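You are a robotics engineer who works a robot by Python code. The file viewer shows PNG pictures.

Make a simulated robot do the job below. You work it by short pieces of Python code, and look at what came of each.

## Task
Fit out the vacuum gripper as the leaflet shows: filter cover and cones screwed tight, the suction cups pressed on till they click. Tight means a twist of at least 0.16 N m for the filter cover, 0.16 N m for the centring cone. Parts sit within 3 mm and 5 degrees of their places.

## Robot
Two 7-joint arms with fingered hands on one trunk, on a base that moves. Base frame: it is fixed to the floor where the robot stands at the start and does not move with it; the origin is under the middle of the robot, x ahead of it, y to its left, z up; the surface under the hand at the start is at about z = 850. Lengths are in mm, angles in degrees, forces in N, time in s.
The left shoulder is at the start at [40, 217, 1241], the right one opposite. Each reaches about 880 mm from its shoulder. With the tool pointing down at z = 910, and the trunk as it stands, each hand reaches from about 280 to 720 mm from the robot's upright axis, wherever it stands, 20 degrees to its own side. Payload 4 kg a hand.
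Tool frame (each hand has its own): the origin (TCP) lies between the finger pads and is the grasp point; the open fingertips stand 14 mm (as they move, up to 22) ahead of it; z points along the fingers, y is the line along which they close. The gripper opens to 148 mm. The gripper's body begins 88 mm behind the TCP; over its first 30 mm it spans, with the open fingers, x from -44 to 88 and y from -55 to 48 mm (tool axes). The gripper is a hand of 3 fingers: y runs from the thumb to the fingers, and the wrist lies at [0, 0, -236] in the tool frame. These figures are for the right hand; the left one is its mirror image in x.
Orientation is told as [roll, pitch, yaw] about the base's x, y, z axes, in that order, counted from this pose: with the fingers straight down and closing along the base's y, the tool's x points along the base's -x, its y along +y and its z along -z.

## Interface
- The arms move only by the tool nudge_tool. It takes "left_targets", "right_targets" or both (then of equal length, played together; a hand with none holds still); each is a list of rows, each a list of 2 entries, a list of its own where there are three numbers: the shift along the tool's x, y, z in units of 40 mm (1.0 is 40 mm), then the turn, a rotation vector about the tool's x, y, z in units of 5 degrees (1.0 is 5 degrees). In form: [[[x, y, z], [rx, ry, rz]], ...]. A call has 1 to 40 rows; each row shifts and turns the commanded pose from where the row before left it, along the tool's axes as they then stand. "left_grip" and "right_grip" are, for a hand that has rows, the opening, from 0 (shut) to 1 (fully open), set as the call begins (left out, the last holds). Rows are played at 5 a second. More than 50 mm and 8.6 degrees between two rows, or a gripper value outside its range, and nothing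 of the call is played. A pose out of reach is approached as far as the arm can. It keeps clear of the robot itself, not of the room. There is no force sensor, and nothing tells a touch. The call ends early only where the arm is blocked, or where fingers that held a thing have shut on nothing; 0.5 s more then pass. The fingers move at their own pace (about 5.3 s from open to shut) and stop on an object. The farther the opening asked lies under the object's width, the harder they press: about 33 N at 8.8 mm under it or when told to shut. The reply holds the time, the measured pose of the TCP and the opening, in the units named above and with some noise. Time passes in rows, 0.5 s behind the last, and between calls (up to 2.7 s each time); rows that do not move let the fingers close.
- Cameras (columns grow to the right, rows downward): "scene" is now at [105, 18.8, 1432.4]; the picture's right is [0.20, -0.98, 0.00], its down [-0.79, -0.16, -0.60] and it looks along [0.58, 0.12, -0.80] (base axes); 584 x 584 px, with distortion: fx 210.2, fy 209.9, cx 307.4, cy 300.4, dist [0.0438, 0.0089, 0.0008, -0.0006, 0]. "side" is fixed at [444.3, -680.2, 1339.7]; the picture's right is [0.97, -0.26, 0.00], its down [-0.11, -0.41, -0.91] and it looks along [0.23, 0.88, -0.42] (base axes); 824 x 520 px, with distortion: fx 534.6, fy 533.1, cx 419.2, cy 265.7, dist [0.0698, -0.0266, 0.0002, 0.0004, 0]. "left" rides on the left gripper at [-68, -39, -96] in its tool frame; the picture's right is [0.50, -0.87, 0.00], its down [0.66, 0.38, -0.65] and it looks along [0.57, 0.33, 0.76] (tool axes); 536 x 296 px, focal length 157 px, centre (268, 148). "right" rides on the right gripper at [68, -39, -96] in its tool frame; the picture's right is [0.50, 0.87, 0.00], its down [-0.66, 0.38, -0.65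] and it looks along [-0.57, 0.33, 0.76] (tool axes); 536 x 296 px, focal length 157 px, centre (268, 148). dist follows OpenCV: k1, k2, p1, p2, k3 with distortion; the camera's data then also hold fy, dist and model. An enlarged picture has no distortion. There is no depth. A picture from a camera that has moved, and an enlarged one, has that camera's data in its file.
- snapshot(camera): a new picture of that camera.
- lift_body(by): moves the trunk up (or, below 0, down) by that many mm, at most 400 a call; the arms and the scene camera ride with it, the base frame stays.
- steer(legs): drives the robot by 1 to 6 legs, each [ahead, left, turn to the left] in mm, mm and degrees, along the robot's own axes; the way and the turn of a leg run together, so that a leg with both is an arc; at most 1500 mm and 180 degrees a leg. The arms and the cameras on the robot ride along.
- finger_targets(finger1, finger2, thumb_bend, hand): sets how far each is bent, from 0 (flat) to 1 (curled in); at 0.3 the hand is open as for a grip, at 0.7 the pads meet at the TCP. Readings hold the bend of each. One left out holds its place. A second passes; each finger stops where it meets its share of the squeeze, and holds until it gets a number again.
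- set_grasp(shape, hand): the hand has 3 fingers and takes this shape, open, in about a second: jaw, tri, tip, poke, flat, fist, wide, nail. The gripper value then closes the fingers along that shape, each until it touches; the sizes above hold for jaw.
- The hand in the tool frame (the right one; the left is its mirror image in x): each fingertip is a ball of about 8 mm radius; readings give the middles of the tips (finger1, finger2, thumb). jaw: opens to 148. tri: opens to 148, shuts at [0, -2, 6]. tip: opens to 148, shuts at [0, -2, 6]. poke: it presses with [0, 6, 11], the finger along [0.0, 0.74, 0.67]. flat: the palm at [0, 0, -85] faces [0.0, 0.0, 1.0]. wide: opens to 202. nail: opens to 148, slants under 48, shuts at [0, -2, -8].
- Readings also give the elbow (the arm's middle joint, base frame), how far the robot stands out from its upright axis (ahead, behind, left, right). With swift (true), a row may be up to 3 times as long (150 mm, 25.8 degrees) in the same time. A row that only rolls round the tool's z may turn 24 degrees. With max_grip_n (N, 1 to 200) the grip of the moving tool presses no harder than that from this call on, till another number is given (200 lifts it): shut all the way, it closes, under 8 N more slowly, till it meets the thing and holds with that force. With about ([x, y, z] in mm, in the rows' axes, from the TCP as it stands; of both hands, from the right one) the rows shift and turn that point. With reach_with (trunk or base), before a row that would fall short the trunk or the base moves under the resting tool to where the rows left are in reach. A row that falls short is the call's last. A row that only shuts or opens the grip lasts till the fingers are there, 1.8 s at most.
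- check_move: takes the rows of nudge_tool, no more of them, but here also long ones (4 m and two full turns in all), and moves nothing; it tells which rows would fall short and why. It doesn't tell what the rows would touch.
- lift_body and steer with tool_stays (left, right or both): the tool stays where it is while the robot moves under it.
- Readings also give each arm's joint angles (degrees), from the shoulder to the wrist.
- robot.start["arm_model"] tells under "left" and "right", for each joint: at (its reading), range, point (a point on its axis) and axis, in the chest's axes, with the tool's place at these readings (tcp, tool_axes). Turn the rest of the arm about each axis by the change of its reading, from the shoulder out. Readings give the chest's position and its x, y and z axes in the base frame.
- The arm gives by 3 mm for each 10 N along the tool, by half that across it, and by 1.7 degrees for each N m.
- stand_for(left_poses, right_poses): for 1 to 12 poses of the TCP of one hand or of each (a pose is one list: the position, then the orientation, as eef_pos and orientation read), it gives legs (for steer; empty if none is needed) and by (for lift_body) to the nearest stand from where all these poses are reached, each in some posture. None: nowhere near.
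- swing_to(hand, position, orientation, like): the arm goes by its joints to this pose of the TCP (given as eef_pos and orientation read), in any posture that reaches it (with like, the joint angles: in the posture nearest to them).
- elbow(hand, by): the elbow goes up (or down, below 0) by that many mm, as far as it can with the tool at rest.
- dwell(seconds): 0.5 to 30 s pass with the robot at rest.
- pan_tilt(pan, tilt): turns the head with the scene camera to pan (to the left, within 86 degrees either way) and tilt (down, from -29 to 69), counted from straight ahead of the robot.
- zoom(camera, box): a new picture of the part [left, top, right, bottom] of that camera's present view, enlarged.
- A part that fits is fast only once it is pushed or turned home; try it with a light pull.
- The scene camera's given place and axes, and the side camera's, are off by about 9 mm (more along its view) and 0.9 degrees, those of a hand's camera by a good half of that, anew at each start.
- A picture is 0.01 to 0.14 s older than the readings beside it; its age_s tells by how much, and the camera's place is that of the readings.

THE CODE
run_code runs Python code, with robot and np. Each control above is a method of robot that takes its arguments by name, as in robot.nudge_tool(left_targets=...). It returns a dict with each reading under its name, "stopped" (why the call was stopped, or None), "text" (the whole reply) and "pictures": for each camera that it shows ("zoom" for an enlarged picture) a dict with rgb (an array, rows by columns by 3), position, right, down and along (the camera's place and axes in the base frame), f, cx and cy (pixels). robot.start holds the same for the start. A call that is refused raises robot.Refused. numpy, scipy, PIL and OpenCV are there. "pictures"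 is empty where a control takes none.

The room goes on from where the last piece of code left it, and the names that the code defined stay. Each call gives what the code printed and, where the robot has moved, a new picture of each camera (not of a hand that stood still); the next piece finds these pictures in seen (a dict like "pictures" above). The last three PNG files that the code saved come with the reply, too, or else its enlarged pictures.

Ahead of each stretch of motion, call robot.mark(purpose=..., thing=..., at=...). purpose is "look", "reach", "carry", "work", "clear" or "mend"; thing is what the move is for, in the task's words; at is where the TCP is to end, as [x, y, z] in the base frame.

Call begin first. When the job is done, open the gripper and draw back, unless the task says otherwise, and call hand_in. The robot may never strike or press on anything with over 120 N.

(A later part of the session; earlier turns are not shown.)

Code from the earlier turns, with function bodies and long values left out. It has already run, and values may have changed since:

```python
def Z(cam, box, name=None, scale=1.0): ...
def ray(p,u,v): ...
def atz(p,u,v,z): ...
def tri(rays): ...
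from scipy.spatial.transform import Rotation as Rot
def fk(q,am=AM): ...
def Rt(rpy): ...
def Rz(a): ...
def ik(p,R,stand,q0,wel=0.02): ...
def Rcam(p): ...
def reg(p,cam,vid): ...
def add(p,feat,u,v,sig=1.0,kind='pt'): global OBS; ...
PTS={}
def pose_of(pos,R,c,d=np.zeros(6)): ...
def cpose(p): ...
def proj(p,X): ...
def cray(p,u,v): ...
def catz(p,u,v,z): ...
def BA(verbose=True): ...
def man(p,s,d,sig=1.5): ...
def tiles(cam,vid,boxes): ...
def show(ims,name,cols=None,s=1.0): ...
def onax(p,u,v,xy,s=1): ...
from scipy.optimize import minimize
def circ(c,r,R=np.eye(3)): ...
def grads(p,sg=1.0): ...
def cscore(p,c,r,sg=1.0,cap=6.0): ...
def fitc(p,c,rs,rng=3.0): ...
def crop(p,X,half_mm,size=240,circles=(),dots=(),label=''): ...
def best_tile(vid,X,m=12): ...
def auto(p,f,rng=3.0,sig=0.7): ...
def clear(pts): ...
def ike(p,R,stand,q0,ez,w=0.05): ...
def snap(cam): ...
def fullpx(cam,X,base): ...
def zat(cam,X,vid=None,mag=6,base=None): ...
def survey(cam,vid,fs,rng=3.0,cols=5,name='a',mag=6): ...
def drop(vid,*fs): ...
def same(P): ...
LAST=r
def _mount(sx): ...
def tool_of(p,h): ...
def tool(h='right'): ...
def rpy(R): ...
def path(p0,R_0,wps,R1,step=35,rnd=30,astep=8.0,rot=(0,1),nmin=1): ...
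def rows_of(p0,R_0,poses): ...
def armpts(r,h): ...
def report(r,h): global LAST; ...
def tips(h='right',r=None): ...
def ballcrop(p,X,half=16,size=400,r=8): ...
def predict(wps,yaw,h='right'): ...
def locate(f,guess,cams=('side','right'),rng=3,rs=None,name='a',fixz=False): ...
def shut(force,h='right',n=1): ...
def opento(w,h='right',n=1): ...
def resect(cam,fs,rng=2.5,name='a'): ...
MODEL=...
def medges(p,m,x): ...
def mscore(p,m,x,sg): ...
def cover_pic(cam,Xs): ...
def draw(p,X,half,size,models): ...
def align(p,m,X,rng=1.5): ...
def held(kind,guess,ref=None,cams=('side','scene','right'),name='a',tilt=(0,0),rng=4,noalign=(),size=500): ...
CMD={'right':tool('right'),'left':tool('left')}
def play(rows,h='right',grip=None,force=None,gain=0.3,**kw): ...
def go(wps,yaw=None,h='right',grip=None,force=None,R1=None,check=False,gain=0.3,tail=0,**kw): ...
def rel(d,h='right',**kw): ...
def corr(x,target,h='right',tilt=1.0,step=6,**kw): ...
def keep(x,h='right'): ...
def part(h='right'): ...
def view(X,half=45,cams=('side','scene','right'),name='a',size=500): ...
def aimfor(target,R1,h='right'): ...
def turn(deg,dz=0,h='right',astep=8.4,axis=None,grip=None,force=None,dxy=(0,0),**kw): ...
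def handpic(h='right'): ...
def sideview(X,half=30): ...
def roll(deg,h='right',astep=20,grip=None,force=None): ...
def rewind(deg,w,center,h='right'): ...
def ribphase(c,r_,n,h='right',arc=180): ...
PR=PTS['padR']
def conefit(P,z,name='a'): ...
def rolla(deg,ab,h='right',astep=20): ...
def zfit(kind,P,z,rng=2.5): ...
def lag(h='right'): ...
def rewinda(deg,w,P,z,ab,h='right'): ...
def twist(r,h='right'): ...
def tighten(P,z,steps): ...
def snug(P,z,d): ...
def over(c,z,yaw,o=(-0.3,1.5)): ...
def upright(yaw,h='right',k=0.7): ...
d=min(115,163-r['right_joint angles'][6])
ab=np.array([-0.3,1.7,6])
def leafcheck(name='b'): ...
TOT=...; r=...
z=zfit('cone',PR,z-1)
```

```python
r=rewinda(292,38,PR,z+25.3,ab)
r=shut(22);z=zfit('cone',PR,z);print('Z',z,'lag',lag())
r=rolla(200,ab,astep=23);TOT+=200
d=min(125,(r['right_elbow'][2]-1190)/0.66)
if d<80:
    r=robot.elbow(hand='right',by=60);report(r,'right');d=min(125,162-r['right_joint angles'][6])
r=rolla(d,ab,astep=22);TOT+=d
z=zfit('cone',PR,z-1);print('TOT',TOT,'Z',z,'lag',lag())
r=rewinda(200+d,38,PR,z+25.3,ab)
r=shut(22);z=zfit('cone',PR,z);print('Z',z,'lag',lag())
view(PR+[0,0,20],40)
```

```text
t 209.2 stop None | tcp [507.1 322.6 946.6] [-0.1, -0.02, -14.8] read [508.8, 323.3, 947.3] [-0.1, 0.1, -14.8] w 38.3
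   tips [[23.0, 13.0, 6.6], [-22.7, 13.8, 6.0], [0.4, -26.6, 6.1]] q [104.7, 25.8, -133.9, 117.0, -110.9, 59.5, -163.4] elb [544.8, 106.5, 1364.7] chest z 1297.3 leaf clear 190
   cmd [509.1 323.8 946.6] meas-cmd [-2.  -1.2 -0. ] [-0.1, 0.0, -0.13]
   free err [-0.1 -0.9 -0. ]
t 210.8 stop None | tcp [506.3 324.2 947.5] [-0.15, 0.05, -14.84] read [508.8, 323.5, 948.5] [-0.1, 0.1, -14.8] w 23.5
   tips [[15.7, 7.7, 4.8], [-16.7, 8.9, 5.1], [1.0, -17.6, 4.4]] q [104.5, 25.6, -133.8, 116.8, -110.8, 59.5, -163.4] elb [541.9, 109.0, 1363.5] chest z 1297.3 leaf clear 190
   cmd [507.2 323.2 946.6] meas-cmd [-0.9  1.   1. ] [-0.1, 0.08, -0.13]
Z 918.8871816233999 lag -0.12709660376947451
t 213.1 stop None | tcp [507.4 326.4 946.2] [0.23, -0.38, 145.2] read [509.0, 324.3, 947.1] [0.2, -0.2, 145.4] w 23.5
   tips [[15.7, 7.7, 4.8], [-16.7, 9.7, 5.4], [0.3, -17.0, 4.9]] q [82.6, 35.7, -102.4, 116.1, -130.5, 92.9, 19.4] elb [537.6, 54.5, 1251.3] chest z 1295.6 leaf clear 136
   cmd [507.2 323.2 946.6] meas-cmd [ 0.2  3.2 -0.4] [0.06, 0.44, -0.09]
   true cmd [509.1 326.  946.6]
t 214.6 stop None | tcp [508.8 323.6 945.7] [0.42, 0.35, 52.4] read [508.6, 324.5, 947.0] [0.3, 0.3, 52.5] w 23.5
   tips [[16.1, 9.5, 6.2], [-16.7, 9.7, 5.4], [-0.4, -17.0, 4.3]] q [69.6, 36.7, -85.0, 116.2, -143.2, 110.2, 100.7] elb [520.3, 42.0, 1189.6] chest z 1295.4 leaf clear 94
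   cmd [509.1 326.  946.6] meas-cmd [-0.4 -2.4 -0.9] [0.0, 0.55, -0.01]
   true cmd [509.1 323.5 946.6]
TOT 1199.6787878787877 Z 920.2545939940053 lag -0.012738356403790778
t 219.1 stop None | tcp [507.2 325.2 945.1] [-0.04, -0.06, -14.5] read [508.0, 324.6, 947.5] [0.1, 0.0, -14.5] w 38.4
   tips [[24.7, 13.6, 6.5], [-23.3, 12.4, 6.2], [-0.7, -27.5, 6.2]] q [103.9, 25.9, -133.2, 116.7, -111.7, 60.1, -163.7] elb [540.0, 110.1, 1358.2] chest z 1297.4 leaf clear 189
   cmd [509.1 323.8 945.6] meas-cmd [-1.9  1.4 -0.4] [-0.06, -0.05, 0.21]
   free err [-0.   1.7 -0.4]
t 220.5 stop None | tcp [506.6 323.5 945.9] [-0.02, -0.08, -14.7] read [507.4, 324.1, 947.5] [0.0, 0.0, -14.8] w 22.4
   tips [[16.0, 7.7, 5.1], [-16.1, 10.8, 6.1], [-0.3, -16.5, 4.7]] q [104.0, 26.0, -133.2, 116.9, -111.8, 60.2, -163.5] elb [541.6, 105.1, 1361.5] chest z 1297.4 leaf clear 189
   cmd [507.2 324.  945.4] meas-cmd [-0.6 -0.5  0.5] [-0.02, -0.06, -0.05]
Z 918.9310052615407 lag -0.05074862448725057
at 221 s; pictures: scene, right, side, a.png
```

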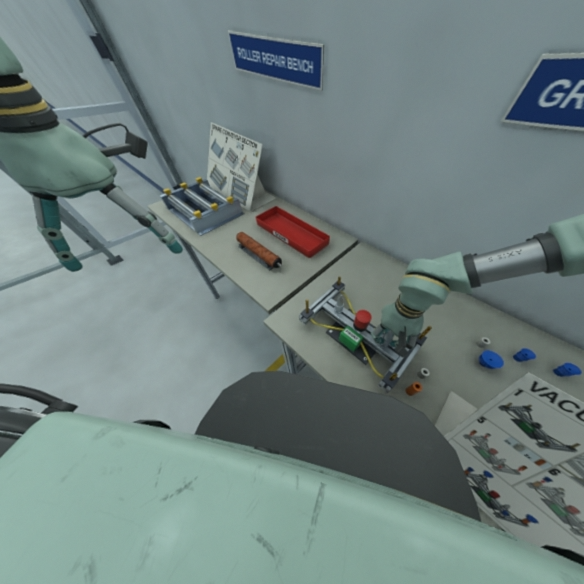

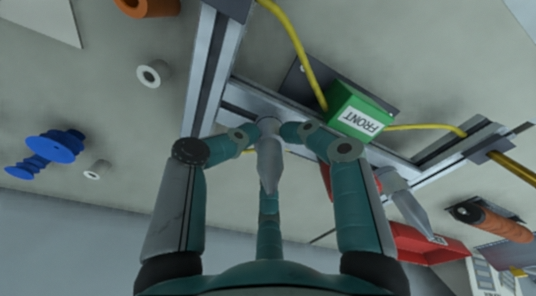

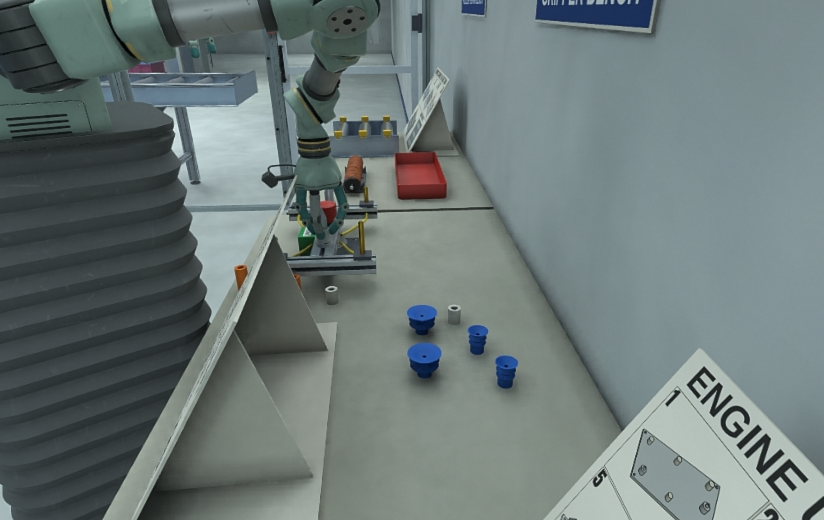

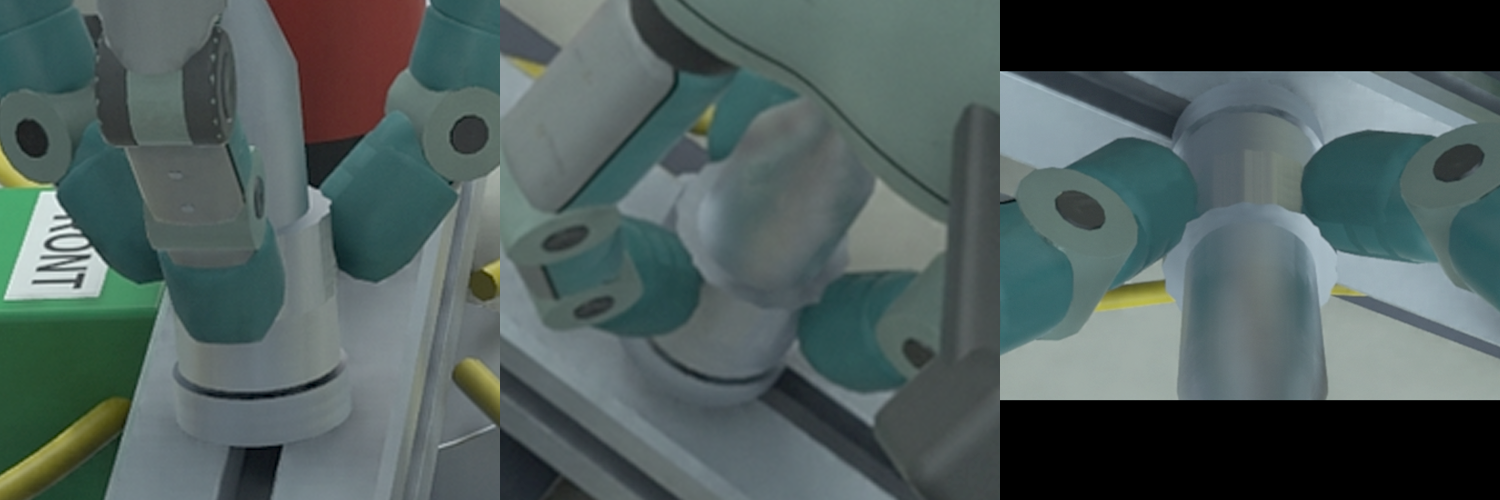

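```python
tighten(PR,920.2,(205,32,30))
```

```text
(18, np.float64(0.07), np.float64(1.4), np.float64(16.1))
t 223.8 stop None | tcp [508.8 326.2 945.7] [0.19, -0.35, 140.24] read [509.9, 324.1, 946.7] [0.1, -0.3, 140.3] w 21.7
   tips [[16.0, 7.7, 5.1], [-15.9, 9.7, 5.6], [-0.3, -16.5, 4.7]] q [81.4, 35.8, -101.2, 116.1, -131.7, 93.9, 23.9] elb [535.3, 51.0, 1247.8] chest z 1298.0 leaf clear 133
   cmd [507.2 324.  945.4] meas-cmd [1.6 2.2 0.3] [0.1, 0.41, -0.11]
   true cmd [509.3 326.7 945.4]
TOT 205 PH [18.0, 0.074, 17.6, 17.4] lag -0.11 twist -2.3 Z 919.60
t 224.7 stop None | tcp [508.5 326.  945.2] [0.22, 0.08, 108.62] read [509.8, 324.1, 946.5] [0.2, 0.2, 108.6] w 21.7
   tips [[18.2, 8.0, 5.3], [-14.8, 11.5, 4.3], [-0.3, -16.5, 4.7]] q [77.2, 36.3, -95.6, 116.2, -135.9, 99.8, 52.1] elb [531.7, 48.8, 1228.6] chest z 1297.5 leaf clear 121
   cmd [509.3 326.7 945.4] meas-cmd [-0.8 -0.7 -0.3] [-0.13, 0.2, 0.27]
   true cmd [509.7 325.8 945.4]
TOT 237 PH [18.0, 0.085, 12.9, 4.3] lag 0.27 twist -5.2 Z 918.66
at 225 s; pictures: scene, right, side, b.png
```

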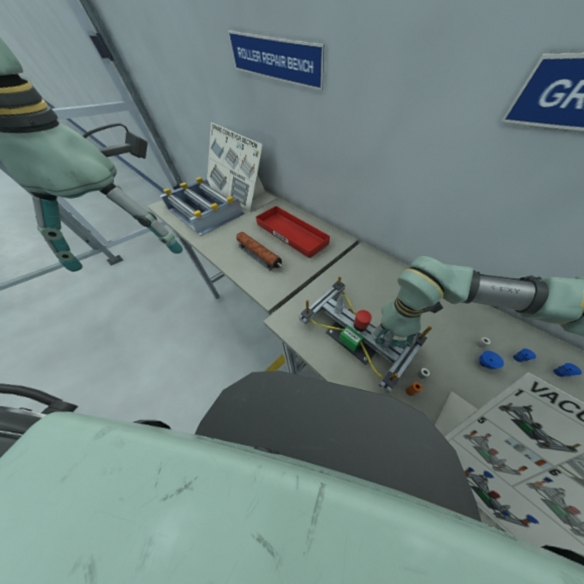

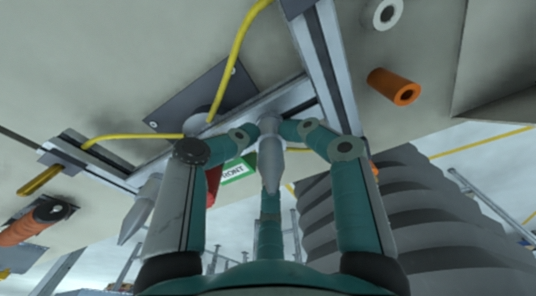

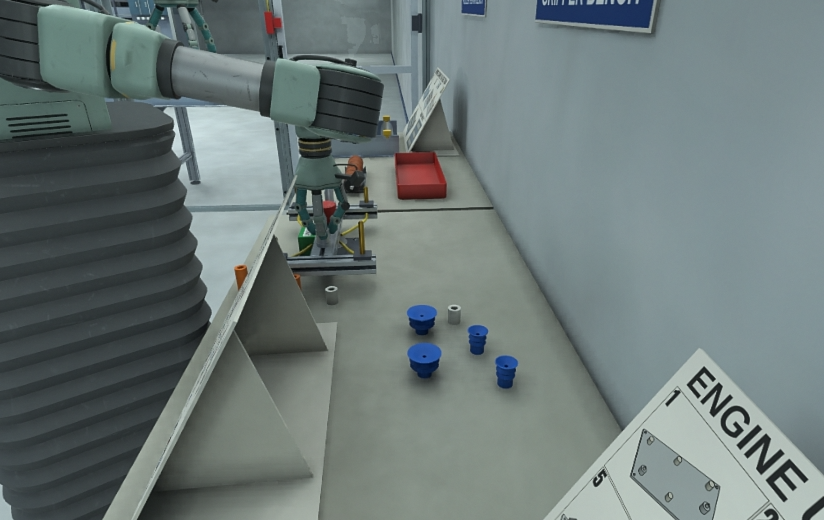

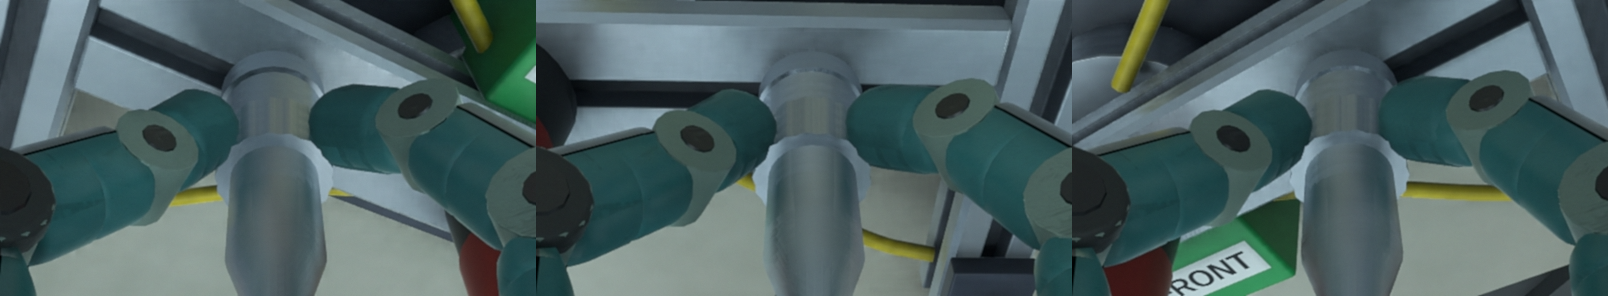

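```python
hs=[handpic()];r=snug(PR,919.2,32);hs.append(handpic());show(hs,'b')
```

```text
t 226.1 stop None | tcp [510.1 324.6 944.5] [-0.11, -0.14, 76.62] read [510.9, 323.6, 946.4] [-0.1, 0.0, 76.6] w 22.3
   tips [[18.6, 5.1, 5.2], [-13.7, 13.7, 5.2], [0.2, -16.0, 4.9]] q [73.5, 36.7, -90.6, 116.4, -139.8, 104.7, 80.8] elb [527.1, 44.7, 1208.2] chest z 1298.0 leaf clear 112
   cmd [509.7 325.8 945.4] meas-cmd [ 0.4 -1.2 -0.9] [0.13, -0.12, 0.27]
   true cmd [509.5 324.9 945.4]
PH [18.0, 0.076, 18.2, 1.6] lag 0.27 twist -10.3
at 226 s; pictures: scene, right, side, b.png
```

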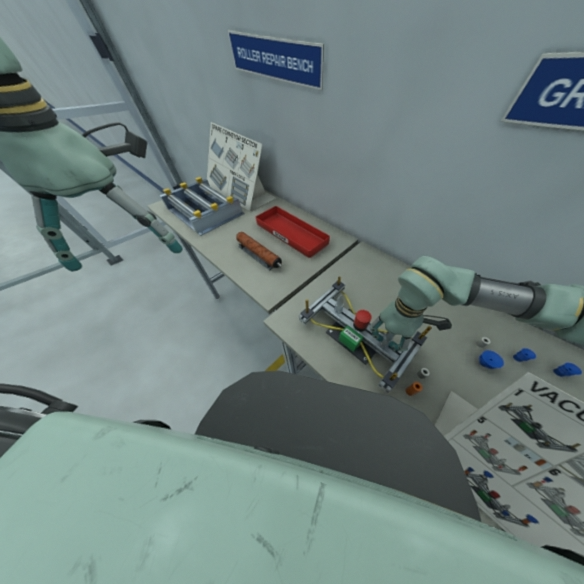

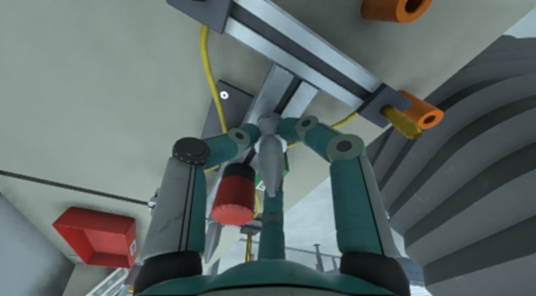

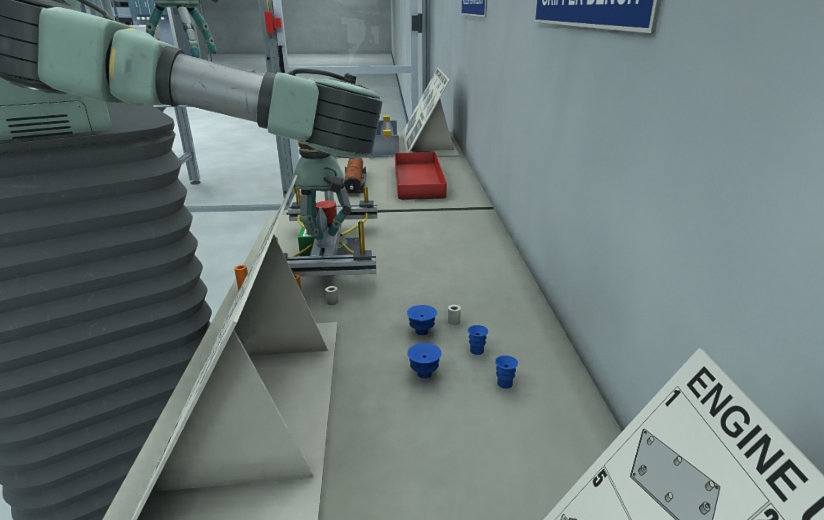

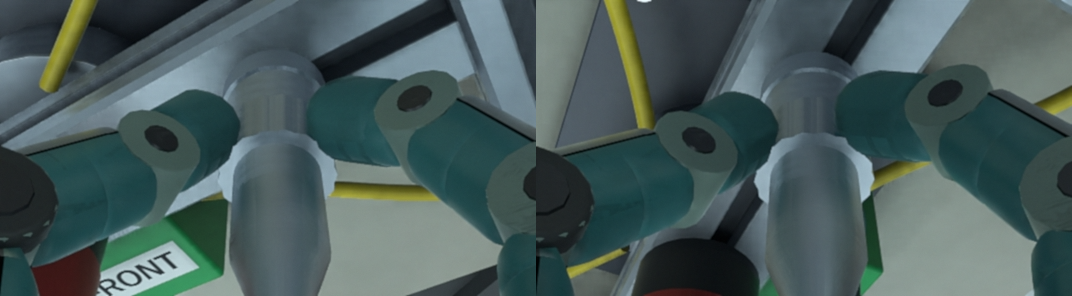

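```python
y0=rpy(tool()[1])[2];j0=LAST['right_joint angles'][6]
robot.mark(purpose="clear",thing="centring cone",at=[PR[0],PR[1],1050])
r=opento(40);sb=y0-rpy(tool()[1])[2];print('spring',sb,r['right_joint angles'][6]-j0,ribphase([PR[0],PR[1],919.2+26.5],13.1,18,arc=120)[0])
c=PTS['w2'];print(c)
if sb>0.4:
    robot.mark(purpose="reach",thing="short spacer",at=[c[0],c[1],873])
    r=go([[PR[0]+1,PR[1],1065],[640,180,1055],[c[0],c[1],1000],over(c,905,195)],195,step=40,rnd=35,tail=15,rot=(0.2,0.9))
    X=locate('w2',c,cams=('side','right'))
```

```text
t 228.1 stop None | tcp [509.2 325.  944.7] [-0.09, 0.05, 76.11] read [510.3, 324.0, 946.3] [-0.1, -0.1, 76.2] w 40.5
   tips [[23.9, 14.4, 5.5], [-23.8, 14.3, 5.8], [-0.6, -27.7, 6.0]] q [73.4, 36.6, -90.5, 116.1, -139.8, 104.7, 81.0] elb [525.5, 44.7, 1212.9] chest z 1297.4 leaf clear 110
   cmd [509.5 324.9 945.4] meas-cmd [-0.3  0.1 -0.8] [-0.05, -0.06, -0.25]
spring 0.5196264446703651 0.20000000000000284 (18, np.float64(0.105), np.float64(18.0), np.float64(1.9))
[702.4  72.2 877.4]
t 234.7 stop None | tcp [700.7  73.2 905.1] [-0.28, -0.45, -165.06] read [702.8, 72.4, 905.7] [-0.2, -0.6, -165.1] w 40.5
   tips [[23.9, 14.4, 5.5], [-23.8, 14.3, 5.8], [-0.6, -27.7, 6.0]] q [81.0, 56.7, -105.5, 76.5, -111.5, 78.7, -86.9] elb [488.0, -70.1, 1255.3] chest z 1296.5 leaf clear 147
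   cmd [702.3  73.7 905. ] meas-cmd [-1.6 -0.5  0.1] [0.15, 0.51, -0.06]
   side [702.4  72.1 877.4] r 11.0 s 0.74
   right [701.2  72.2 877.4] r 11.1 s 1.24
   w2 [701.8  72.1 877.6] [0.5, 0.5]
at 235 s; pictures: scene, right, side, a.png
```

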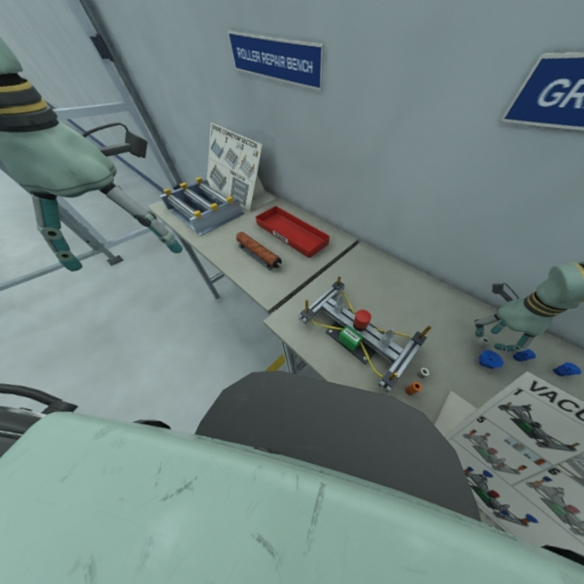

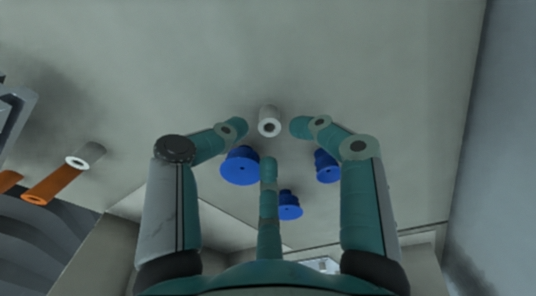

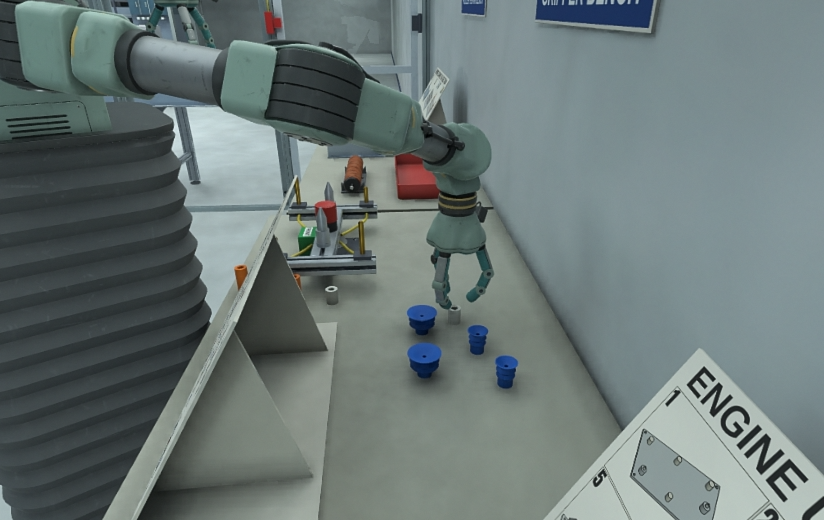

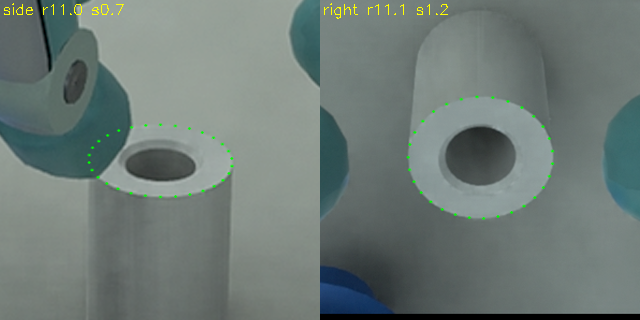

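```python
r=go([over(c,874,220)],220,step=8,rot=(0,0.5))
X=locate('w2',c,cams=('right',),name='b')
if np.linalg.norm(X-c)<2.5:
    r=shut(10)
    x=held('white',c-[0,0,28.3],None,rng=2,cams=('side','scene','right'))
```

```text
t 236.9 stop None | tcp [701.4  72.3 874.2] [-0.1, -0.02, -140.15] read [703.9, 72.7, 874.5] [-0.2, 0.0, -140.2] w 40.5
   tips [[23.9, 14.4, 5.5], [-23.8, 14.3, 5.8], [-0.6, -27.7, 6.0]] q [78.0, 54.9, -106.8, 73.6, -109.8, 73.5, -110.7] elb [488.0, -61.7, 1239.4] chest z 1296.5 leaf clear 135
   cmd [701.7  73.5 874. ] meas-cmd [-0.3 -1.2  0.2] [0.06, 0.08, -0.15]
   right [701.4  71.  877.4] r 11.1 s 1.42
t 238.7 stop None | tcp [701.5  72.5 873.2] [-0.05, -0.06, -140.25] read [703.4, 72.4, 874.3] [-0.2, -0.1, -140.2] w 18.8
   tips [[14.0, 7.9, 4.9], [-14.3, 7.6, 5.2], [0.2, -16.2, 5.1]] q [77.9, 54.8, -106.8, 73.5, -109.8, 73.5, -110.7] elb [488.0, -61.7, 1239.4] chest z 1296.5 leaf clear 134
   cmd [701.6  73.2 874. ] meas-cmd [-0.1 -0.7 -0.8] [-0.02, 0.05, -0.21]
   white bottom [703.2, 73.52, 850.19] tilt [0.15, -1.87] scores [0.78, 0.58, 0.81]
at 239 s; pictures: scene, right, side, b.png, a.png
```

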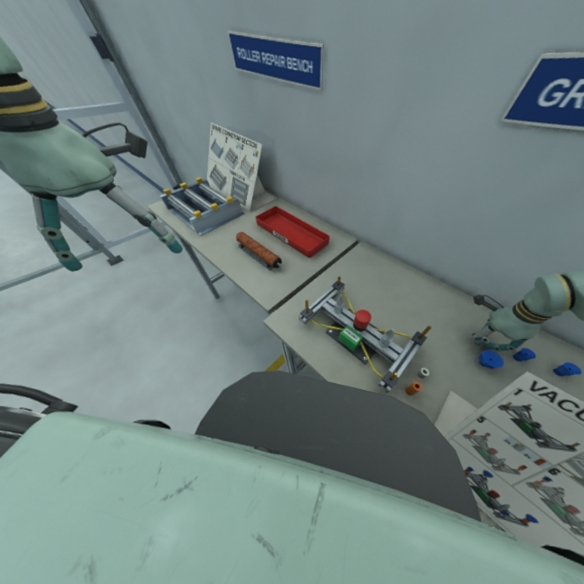

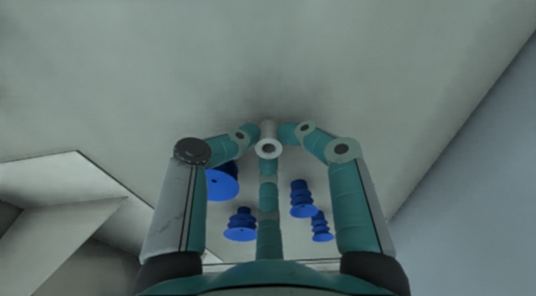

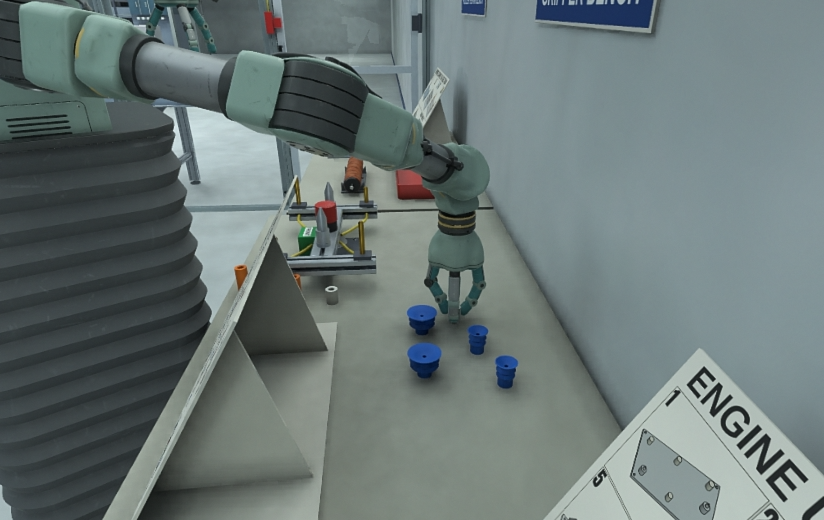

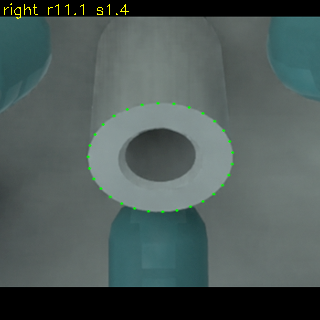

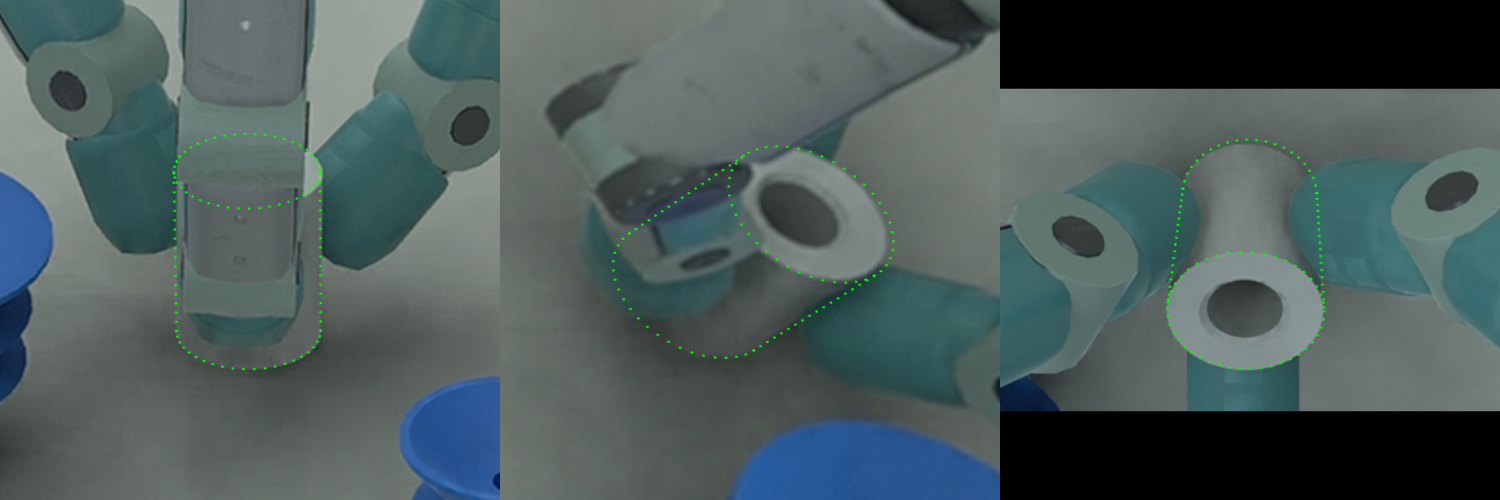

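```python
x[3:]=0;x[:3]=[702.7,72.5,849.6];keep(x)
def MS(L): return dict(rings=[(0,2.9,'full'),(-L,5,'front')],sides=[(-L,5,-3.5,5)],r=8,L=L)
_held=held
def heldS(kind,guess,S,cams=('side','scene','right'),name='a',tilt=(0,0),rng=3,refm=None,noalign=('side',),size=500):
    m=MODEL[kind];guess=np.array(guess,float);refm=refm or MS(S[2]-919.5);ref=(refm,S)
    Xs=list(circ(guess-[0,0,5],m['r']+7)[::10])+list(circ(guess+[0,0,m['h']+3],m['r']+7)[::10])+list(circ([S[0],S[1],max(915,S[2]-70)],refm['r']+5)[::10])
    ps=[cover_pic(c,Xs) for c in cams]
    for p in ps:
        if p['cam'] in noalign: continue
        d,sc=align(p,*ref);print('  ref',p['cam'],np.round(d,2).tolist(),'%.2f'%sc,end=';')
    print();ks=[p['f']/np.dot(guess-cpose(p)[0],cpose(p)[1][:,2]) for p in ps]
    def f(x,smm): return -sum(mscore(p,m,x,max(1.0,round(smm*k))) for p,k in zip(ps,ks))
    g=np.arange(-rng,rng+.01,1.0);cand=sorted((f(np.r_[guess+[a,b,c],tilt],0.8),a,b,c) for a in g for b in g for c in (-1.5,0,1.5))[:3];best=None
    for cd in cand:
        x=np.r_[guess+cd[1:],tilt]
        for smm in (0.8,0.4,0.2):
            s=minimize(f,x,args=(smm,),method='Nelder-Mead',options=dict(initial_simplex=np.r_[[x],x+np.diag([1,1,1,2.5,2.5])*smm],xatol=.02,fatol=1e-3));x=s.x
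        if best is None or s.fun<best.fun: best=s
    x=best.x
    # tilt alone, each picture free to shift
    def f2(v):
        t=0
        for i,(p,k) in enumerate(zip(ps,ks)):
            cx,cy=p['cx'],p['cy'];p['cx']+=v[2+2*i]*k;p['cy']+=v[3+2*i]*k
            a=Rot.from_rotvec(np.radians([v[0],v[1],0])).apply([0,0,m['h']/2]);a0=Rot.from_rotvec(np.radians([x[3],x[4],0])).apply([0,0,m['h']/2])
            t-=mscore(p,m,np.r_[x[:3]+a0-a,v[:2]],max(1.0,round(0.3*k)));p['cx'],p['cy']=cx,cy
        return t
    v=np.r_[x[3:],np.zeros(2*len(ps))];s=minimize(f2,v,method='Nelder-Mead',options=dict(initial_simplex=np.r_[[v],v+np.diag([1,1]+[.3]*2*len(ps))],xatol=.02,fatol=1e-3))
    print('  ',kind,'rel',np.round(x[:3]-S,2).tolist(),'tilt',np.round(x[3:],2).tolist(),'free tilt',np.round(s.x[:2],2).tolist(),'shifts',s.x[2:],'scores',[round(float(mscore(p,m,x,1.0)),2) for p in ps])
    if name: show([draw(p,x[:3]+[0,0,m['h']*0.15],max(m['h']*.9,m['r']*1.6,36)+8,size,[(m,x),(refm,np.r_[S,0,0])]) for p in ps],name)
    return np.r_[x[:3],s.x[:2]]
S=PTS['BL'];print(S)
robot.mark(purpose="carry",thing="short spacer",at=[S[0],S[1],945])
R1_=upright(200);t=aimfor(S+[0,0,10],R1_);p0=CMD['right'][0]
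w=[[p0[0],p0[1],990],[690,300,1040],[t[0],t[1],1040],t];go(w+[t-[0,0,50]],R1=R1_,check=True)
r=go(w,R1=R1_,step=42,rnd=35,tail=18,rot=(0.2,0.9))
g=part();x=heldS('white',g[:3],S,tilt=g[3:])
```

```text
[631.1 540.6 958.2]
22 every row is in reach
right fingertips at the last pose, as now bent (base frame): [[648.0, 538.0, 938.0], [621.0, 529.0, 938.0], [627.0, 556.0, 938.0]]
t 244.3 stop None | tcp [631.5 540.9 991.8] [0.16, 0.01, -160.35] read [632.0, 539.8, 994.1] [0.2, 0.0, -160.2] w 18.5
   tips [[14.0, 8.9, 5.3], [-14.4, 8.8, 6.5], [0.2, -16.2, 5.1]] q [88.4, -2.2, -103.1, 48.5, -111.1, 94.5, -67.9] elb [507.0, 291.8, 1280.8] chest z 1297.7 leaf clear 212
   cmd [630.3 541.6 992.7] meas-cmd [ 1.2 -0.6 -0.9] [-0.16, -0.07, -0.35]
  ref scene [-0.22, -0.29] 1.42;  ref right [0.96, -0.3] 0.93;
   white rel [0.21, 1.34, 11.05] tilt [0.8, 0.6] free tilt [0.76, 0.33] shifts [-0.3 -0.3 -0.1  0.5  0.2 -0.1] scores [0.91, 0.99, 1.24]
at 244 s; pictures: scene, right, side, a.png
```

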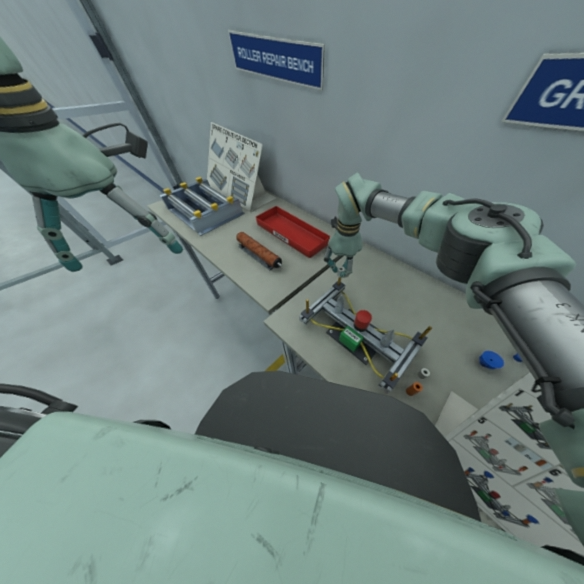

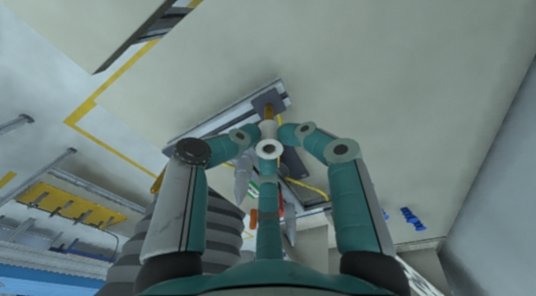

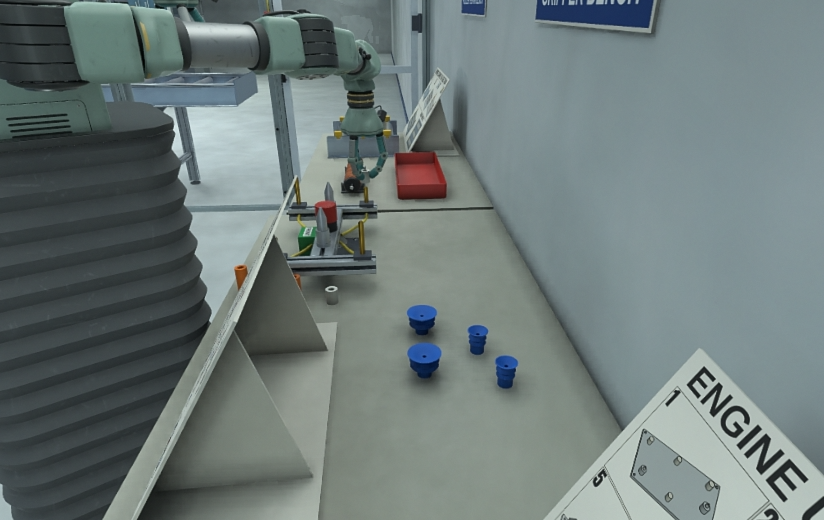

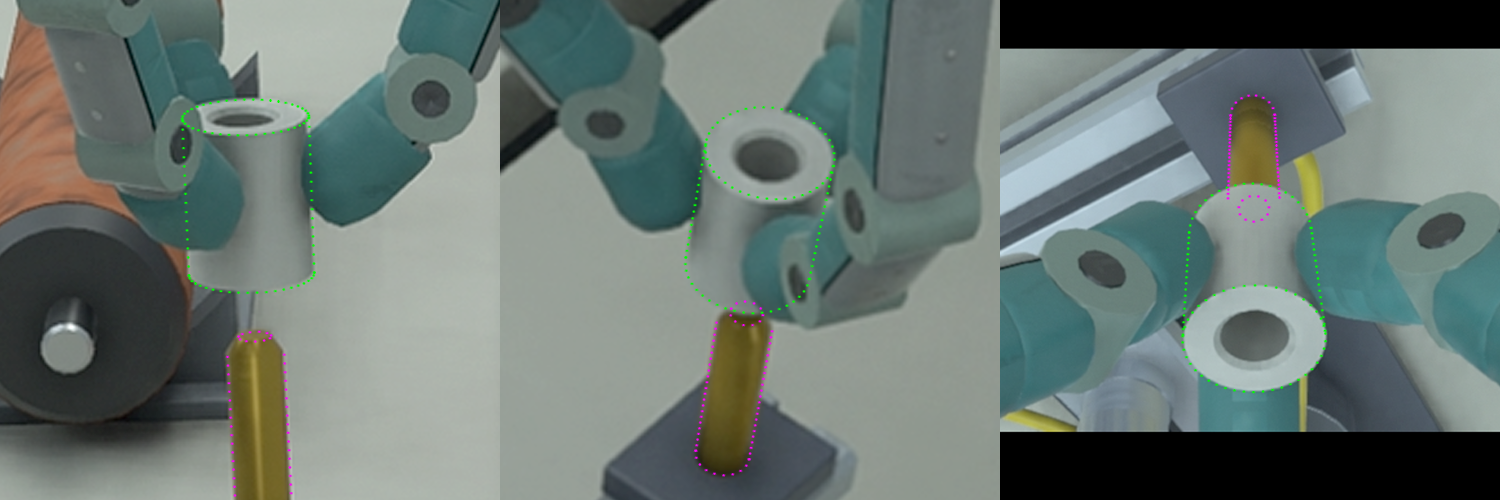

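```python
def insert(x,S,zend,h='right',tilt=0.8,step=6):
    p0,R_0=CMD[h];dR=Rot.from_rotvec(-tilt*np.radians([x[3],x[4],0])).as_matrix();keep(x,h);o=dR@(p0-x[:3]);R1=dR@R_0
    a=np.array(S)+[0,0,2.5]+o;b=np.array([S[0],S[1],zend])+o
    poses=[(p0+(a-p0)*k,Rot.from_rotvec(-k*tilt*np.radians([x[3],x[4],0])).as_matrix()@R_0) for k in (0.4,0.8,1.0)]+path(a,R1,[b],R1,step=step)
    return play(rows_of(p0,R_0,poses),h,gain=0)
r=insert(x,S,920.2)
g=part();x=held('white',g[:3],None,rng=2,cams=('side','scene'));print(x[:3]-S)
```

```text
t 247.0 stop None | tcp [632.  539.5 943.4] [0.61, -0.12, -160.34] read [631.7, 539.2, 944.0] [0.7, 0.0, -160.2] w 18.8
   tips [[13.5, 7.8, 5.2], [-14.4, 8.8, 6.5], [0.2, -16.2, 5.1]] q [83.4, -3.9, -104.3, 44.1, -111.9, 90.5, -68.2] elb [497.1, 298.7, 1246.8] chest z 1297.7 leaf clear 199
   cmd [630.4 540.3 943.3] meas-cmd [ 1.6 -0.7  0. ] [0.03, 0.18, -0.24]
   white bottom [631.37, 540.42, 919.64] tilt [0.41, -0.58] scores [0.75, 1.3] 
[  0.2  -0.1 -38.6]
at 247 s; pictures: scene, right, side, a.png
```

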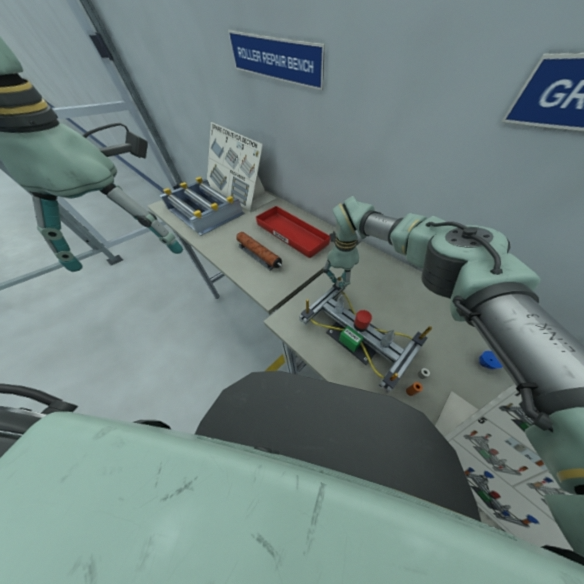

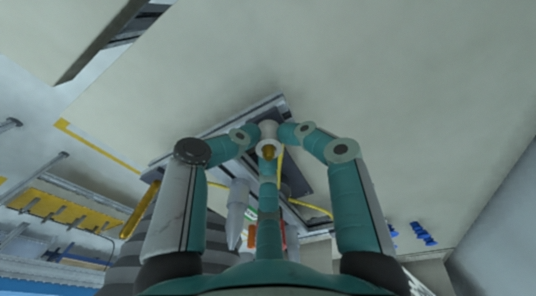

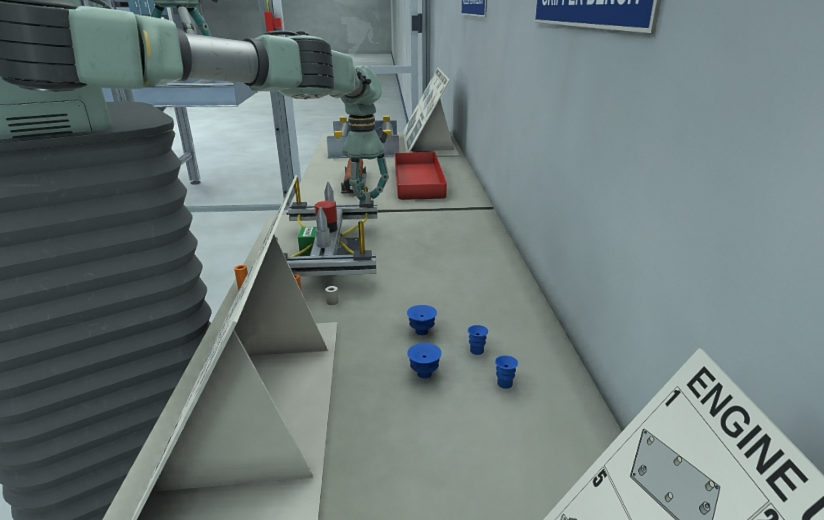

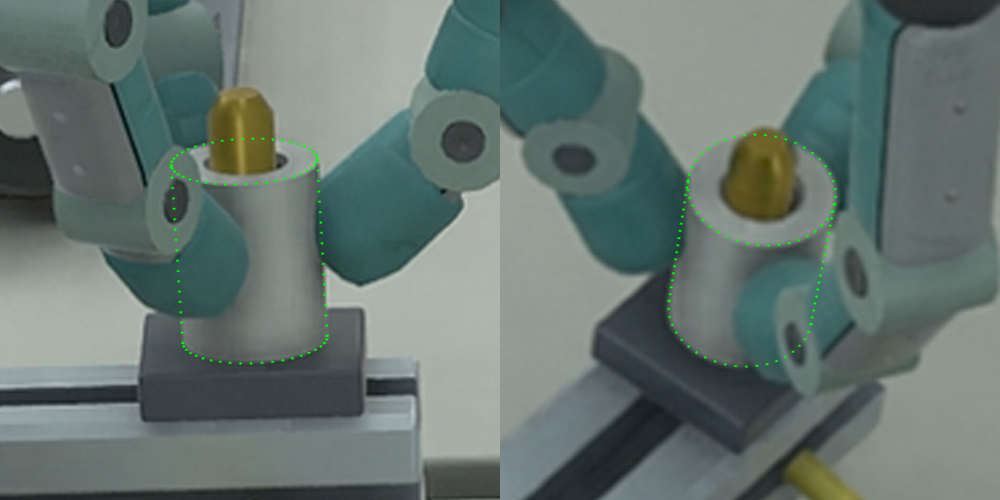

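```python
robot.mark(purpose="clear",thing="short spacer",at=[S[0],S[1],1040])
r=opento(38)
c=PTS['w1'];print(c)
w=[[S[0],S[1],1050],[600,330,1060],[c[0]+4,c[1],1050],over(c,975,226)]
predict(w,226);predict(w+[over(c,874,226)],226);go(w+[over(c,874,226)],226,step=42,check=True)
robot.mark(purpose="reach",thing="short spacer",at=[c[0],c[1],874])
r=go(w,226,step=42,rnd=35,tail=15,rot=(0.2,0.85))
predict([over(c,874,226)],226)
X=locate('w1',c,cams=('side','right'))
```

```text
t 248.1 stop None | tcp [632.  539.4 943.3] [0.61, -0.11, -160.34] read [631.8, 539.0, 943.9] [0.7, 0.0, -160.2] w 37.6
   tips [[23.1, 12.9, 6.7], [-22.7, 13.3, 6.0], [-0.1, -27.8, 4.7]] q [83.3, -3.9, -104.3, 44.1, -112.0, 90.4, -68.2] elb [502.1, 295.5, 1247.1] chest z 1297.7 leaf clear 198
   cmd [630.4 540.3 943.3] meas-cmd [ 1.6 -0.9 -0.1] [0.03, 0.17, -0.24]
[506.6 196.8 877.3]
q [  92.7   56.  -112.7  128.2 -127.2   86.8  -67.6] err 0.0 elbow [ 493.7  -67.1 1297.7] min clear 121 [167.7 156.6 145.5 134.5 124.5 121.1 125.9]
q [  79.4   52.1 -115.8  119.7 -136.    76.1  -62.6] err 0.0 elbow [ 499.   -48.7 1240.4] min clear 51 [104.4  89.7  75.3  61.2  51.3  58.5  78.8]
18 every row is in reach
right fingertips at the last pose, as now bent (base frame): [[533.0, 205.0, 868.0], [501.0, 172.0, 868.0], [488.0, 216.0, 869.0]]
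t 253.1 stop None | tcp [506.1 197.7 972.5] [-0.12, 0.1, -134.06] read [507.7, 197.4, 974.8] [-0.2, 0.1, -134.1] w 37.9
   tips [[23.1, 12.9, 6.7], [-22.7, 13.3, 6.0], [-0.1, -27.8, 4.7]] q [92.4, 56.9, -111.6, 128.8, -127.3, 87.6, -68.2] elb [489.7, -70.7, 1293.9] chest z 1296.0 leaf clear 120
   cmd [505.8 198.1 975. ] meas-cmd [ 0.4 -0.4 -2.5] [0.15, 0.02, -0.06]
q [  78.7   52.1 -114.4  119.7 -136.2   77.4  -63.3] err 0.0 elbow [ 498.2  -51.  1235.9] min clear 51 [101.9  87.8  73.8  60.2  50.6  58.2  78.8]
   side [506.6 196.8 877.3] r 11.0 s 2.14
   right [506.5 197.3 877.3] r 11.0 s 1.58
   w1 [506.5 197.2 877.1] [0.1, 0.1]
at 253 s; pictures: scene, right, side, a.png
```

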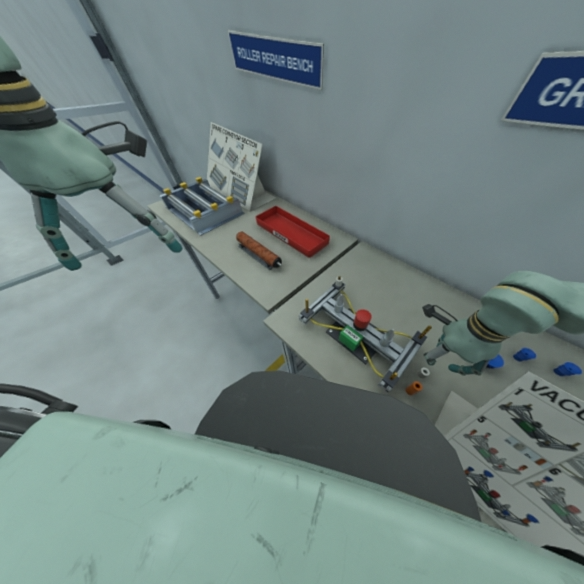

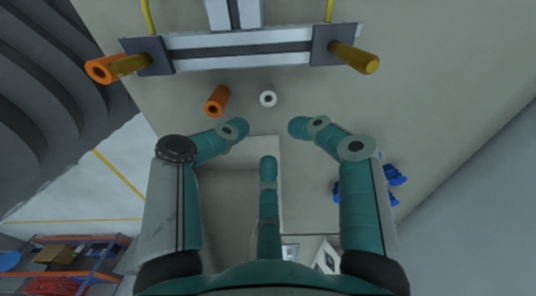

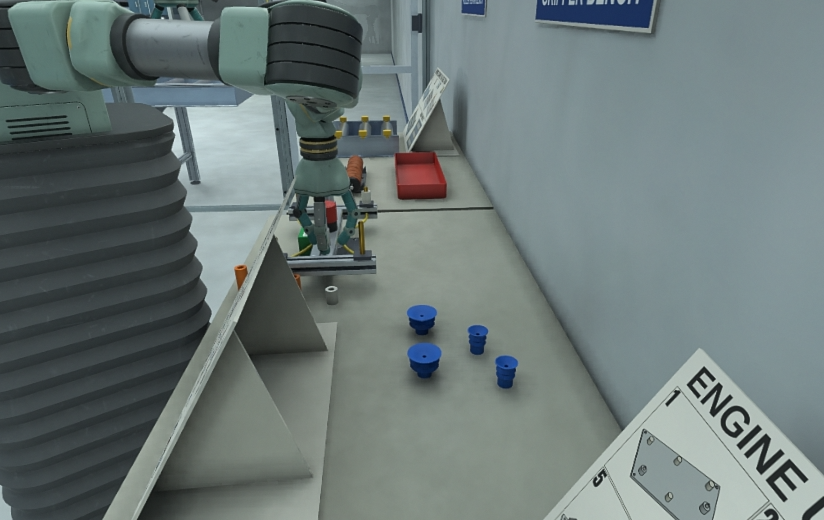

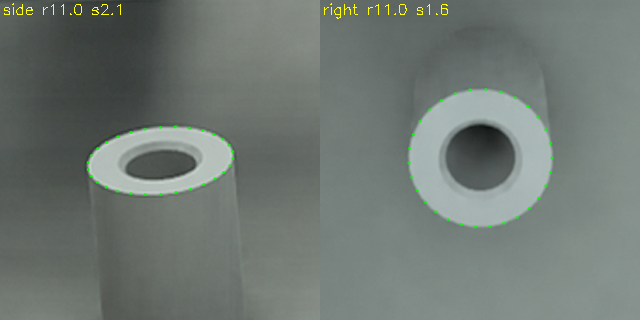

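```python
r=robot.elbow(hand='right',by=70);report(r,'right')
predict([over(c,874,226)],226)
r=go([over(c,905,226)],226,step=18)
predict([over(c,874,226)],226)
show([Z('scene',[420,230,584,420])['rgb'],Z('side',[230,100,430,230])['rgb']],'a')
```

```text
t 254.3 stop None | tcp [506.  198.1 972.5] [-0.07, 0.07, -134.13] read [507.6, 197.7, 974.8] [-0.2, 0.1, -134.1] w 37.9
   tips [[23.1, 12.9, 6.7], [-22.7, 13.3, 6.0], [-0.1, -27.8, 4.7]] q [110.9, 49.1, -137.5, 128.8, -117.7, 66.8, -57.3] elb [502.8, -38.1, 1365.7] chest z 1296.3 leaf clear 124
q [  94.3   44.5 -137.7  119.7 -128.8   59.1  -49.6] err 0.0 elbow [ 522.6  -10.  1295.3] min clear 63 [142.5 121.   99.7  79.   65.1  65.1  78.8]
t 256.1 stop None | tcp [506.5 197.8 905.1] [0.11, -0.01, -134.07] read [507.7, 197.0, 906.2] [0.1, 0.0, -134.1] w 37.9
   tips [[23.1, 12.9, 6.7], [-22.7, 13.3, 6.0], [-0.1, -27.8, 4.7]] q [93.3, 50.7, -128.2, 123.8, -129.4, 70.2, -57.4] elb [510.0, -45.5, 1290.8] chest z 1295.8 leaf clear 72
   cmd [505.8 198.1 905. ] meas-cmd [ 0.7 -0.3  0.1] [-0.08, -0.07, -0.07]
q [  88.3   48.4 -128.1  119.8 -131.7   67.3  -55.7] err 0.0 elbow [ 513.   -30.8 1269.8] min clear 58 [125.4 107.   88.8  70.9  58.6  61.9  78.8]
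at 256 s; pictures: scene, right, side, a.png
```

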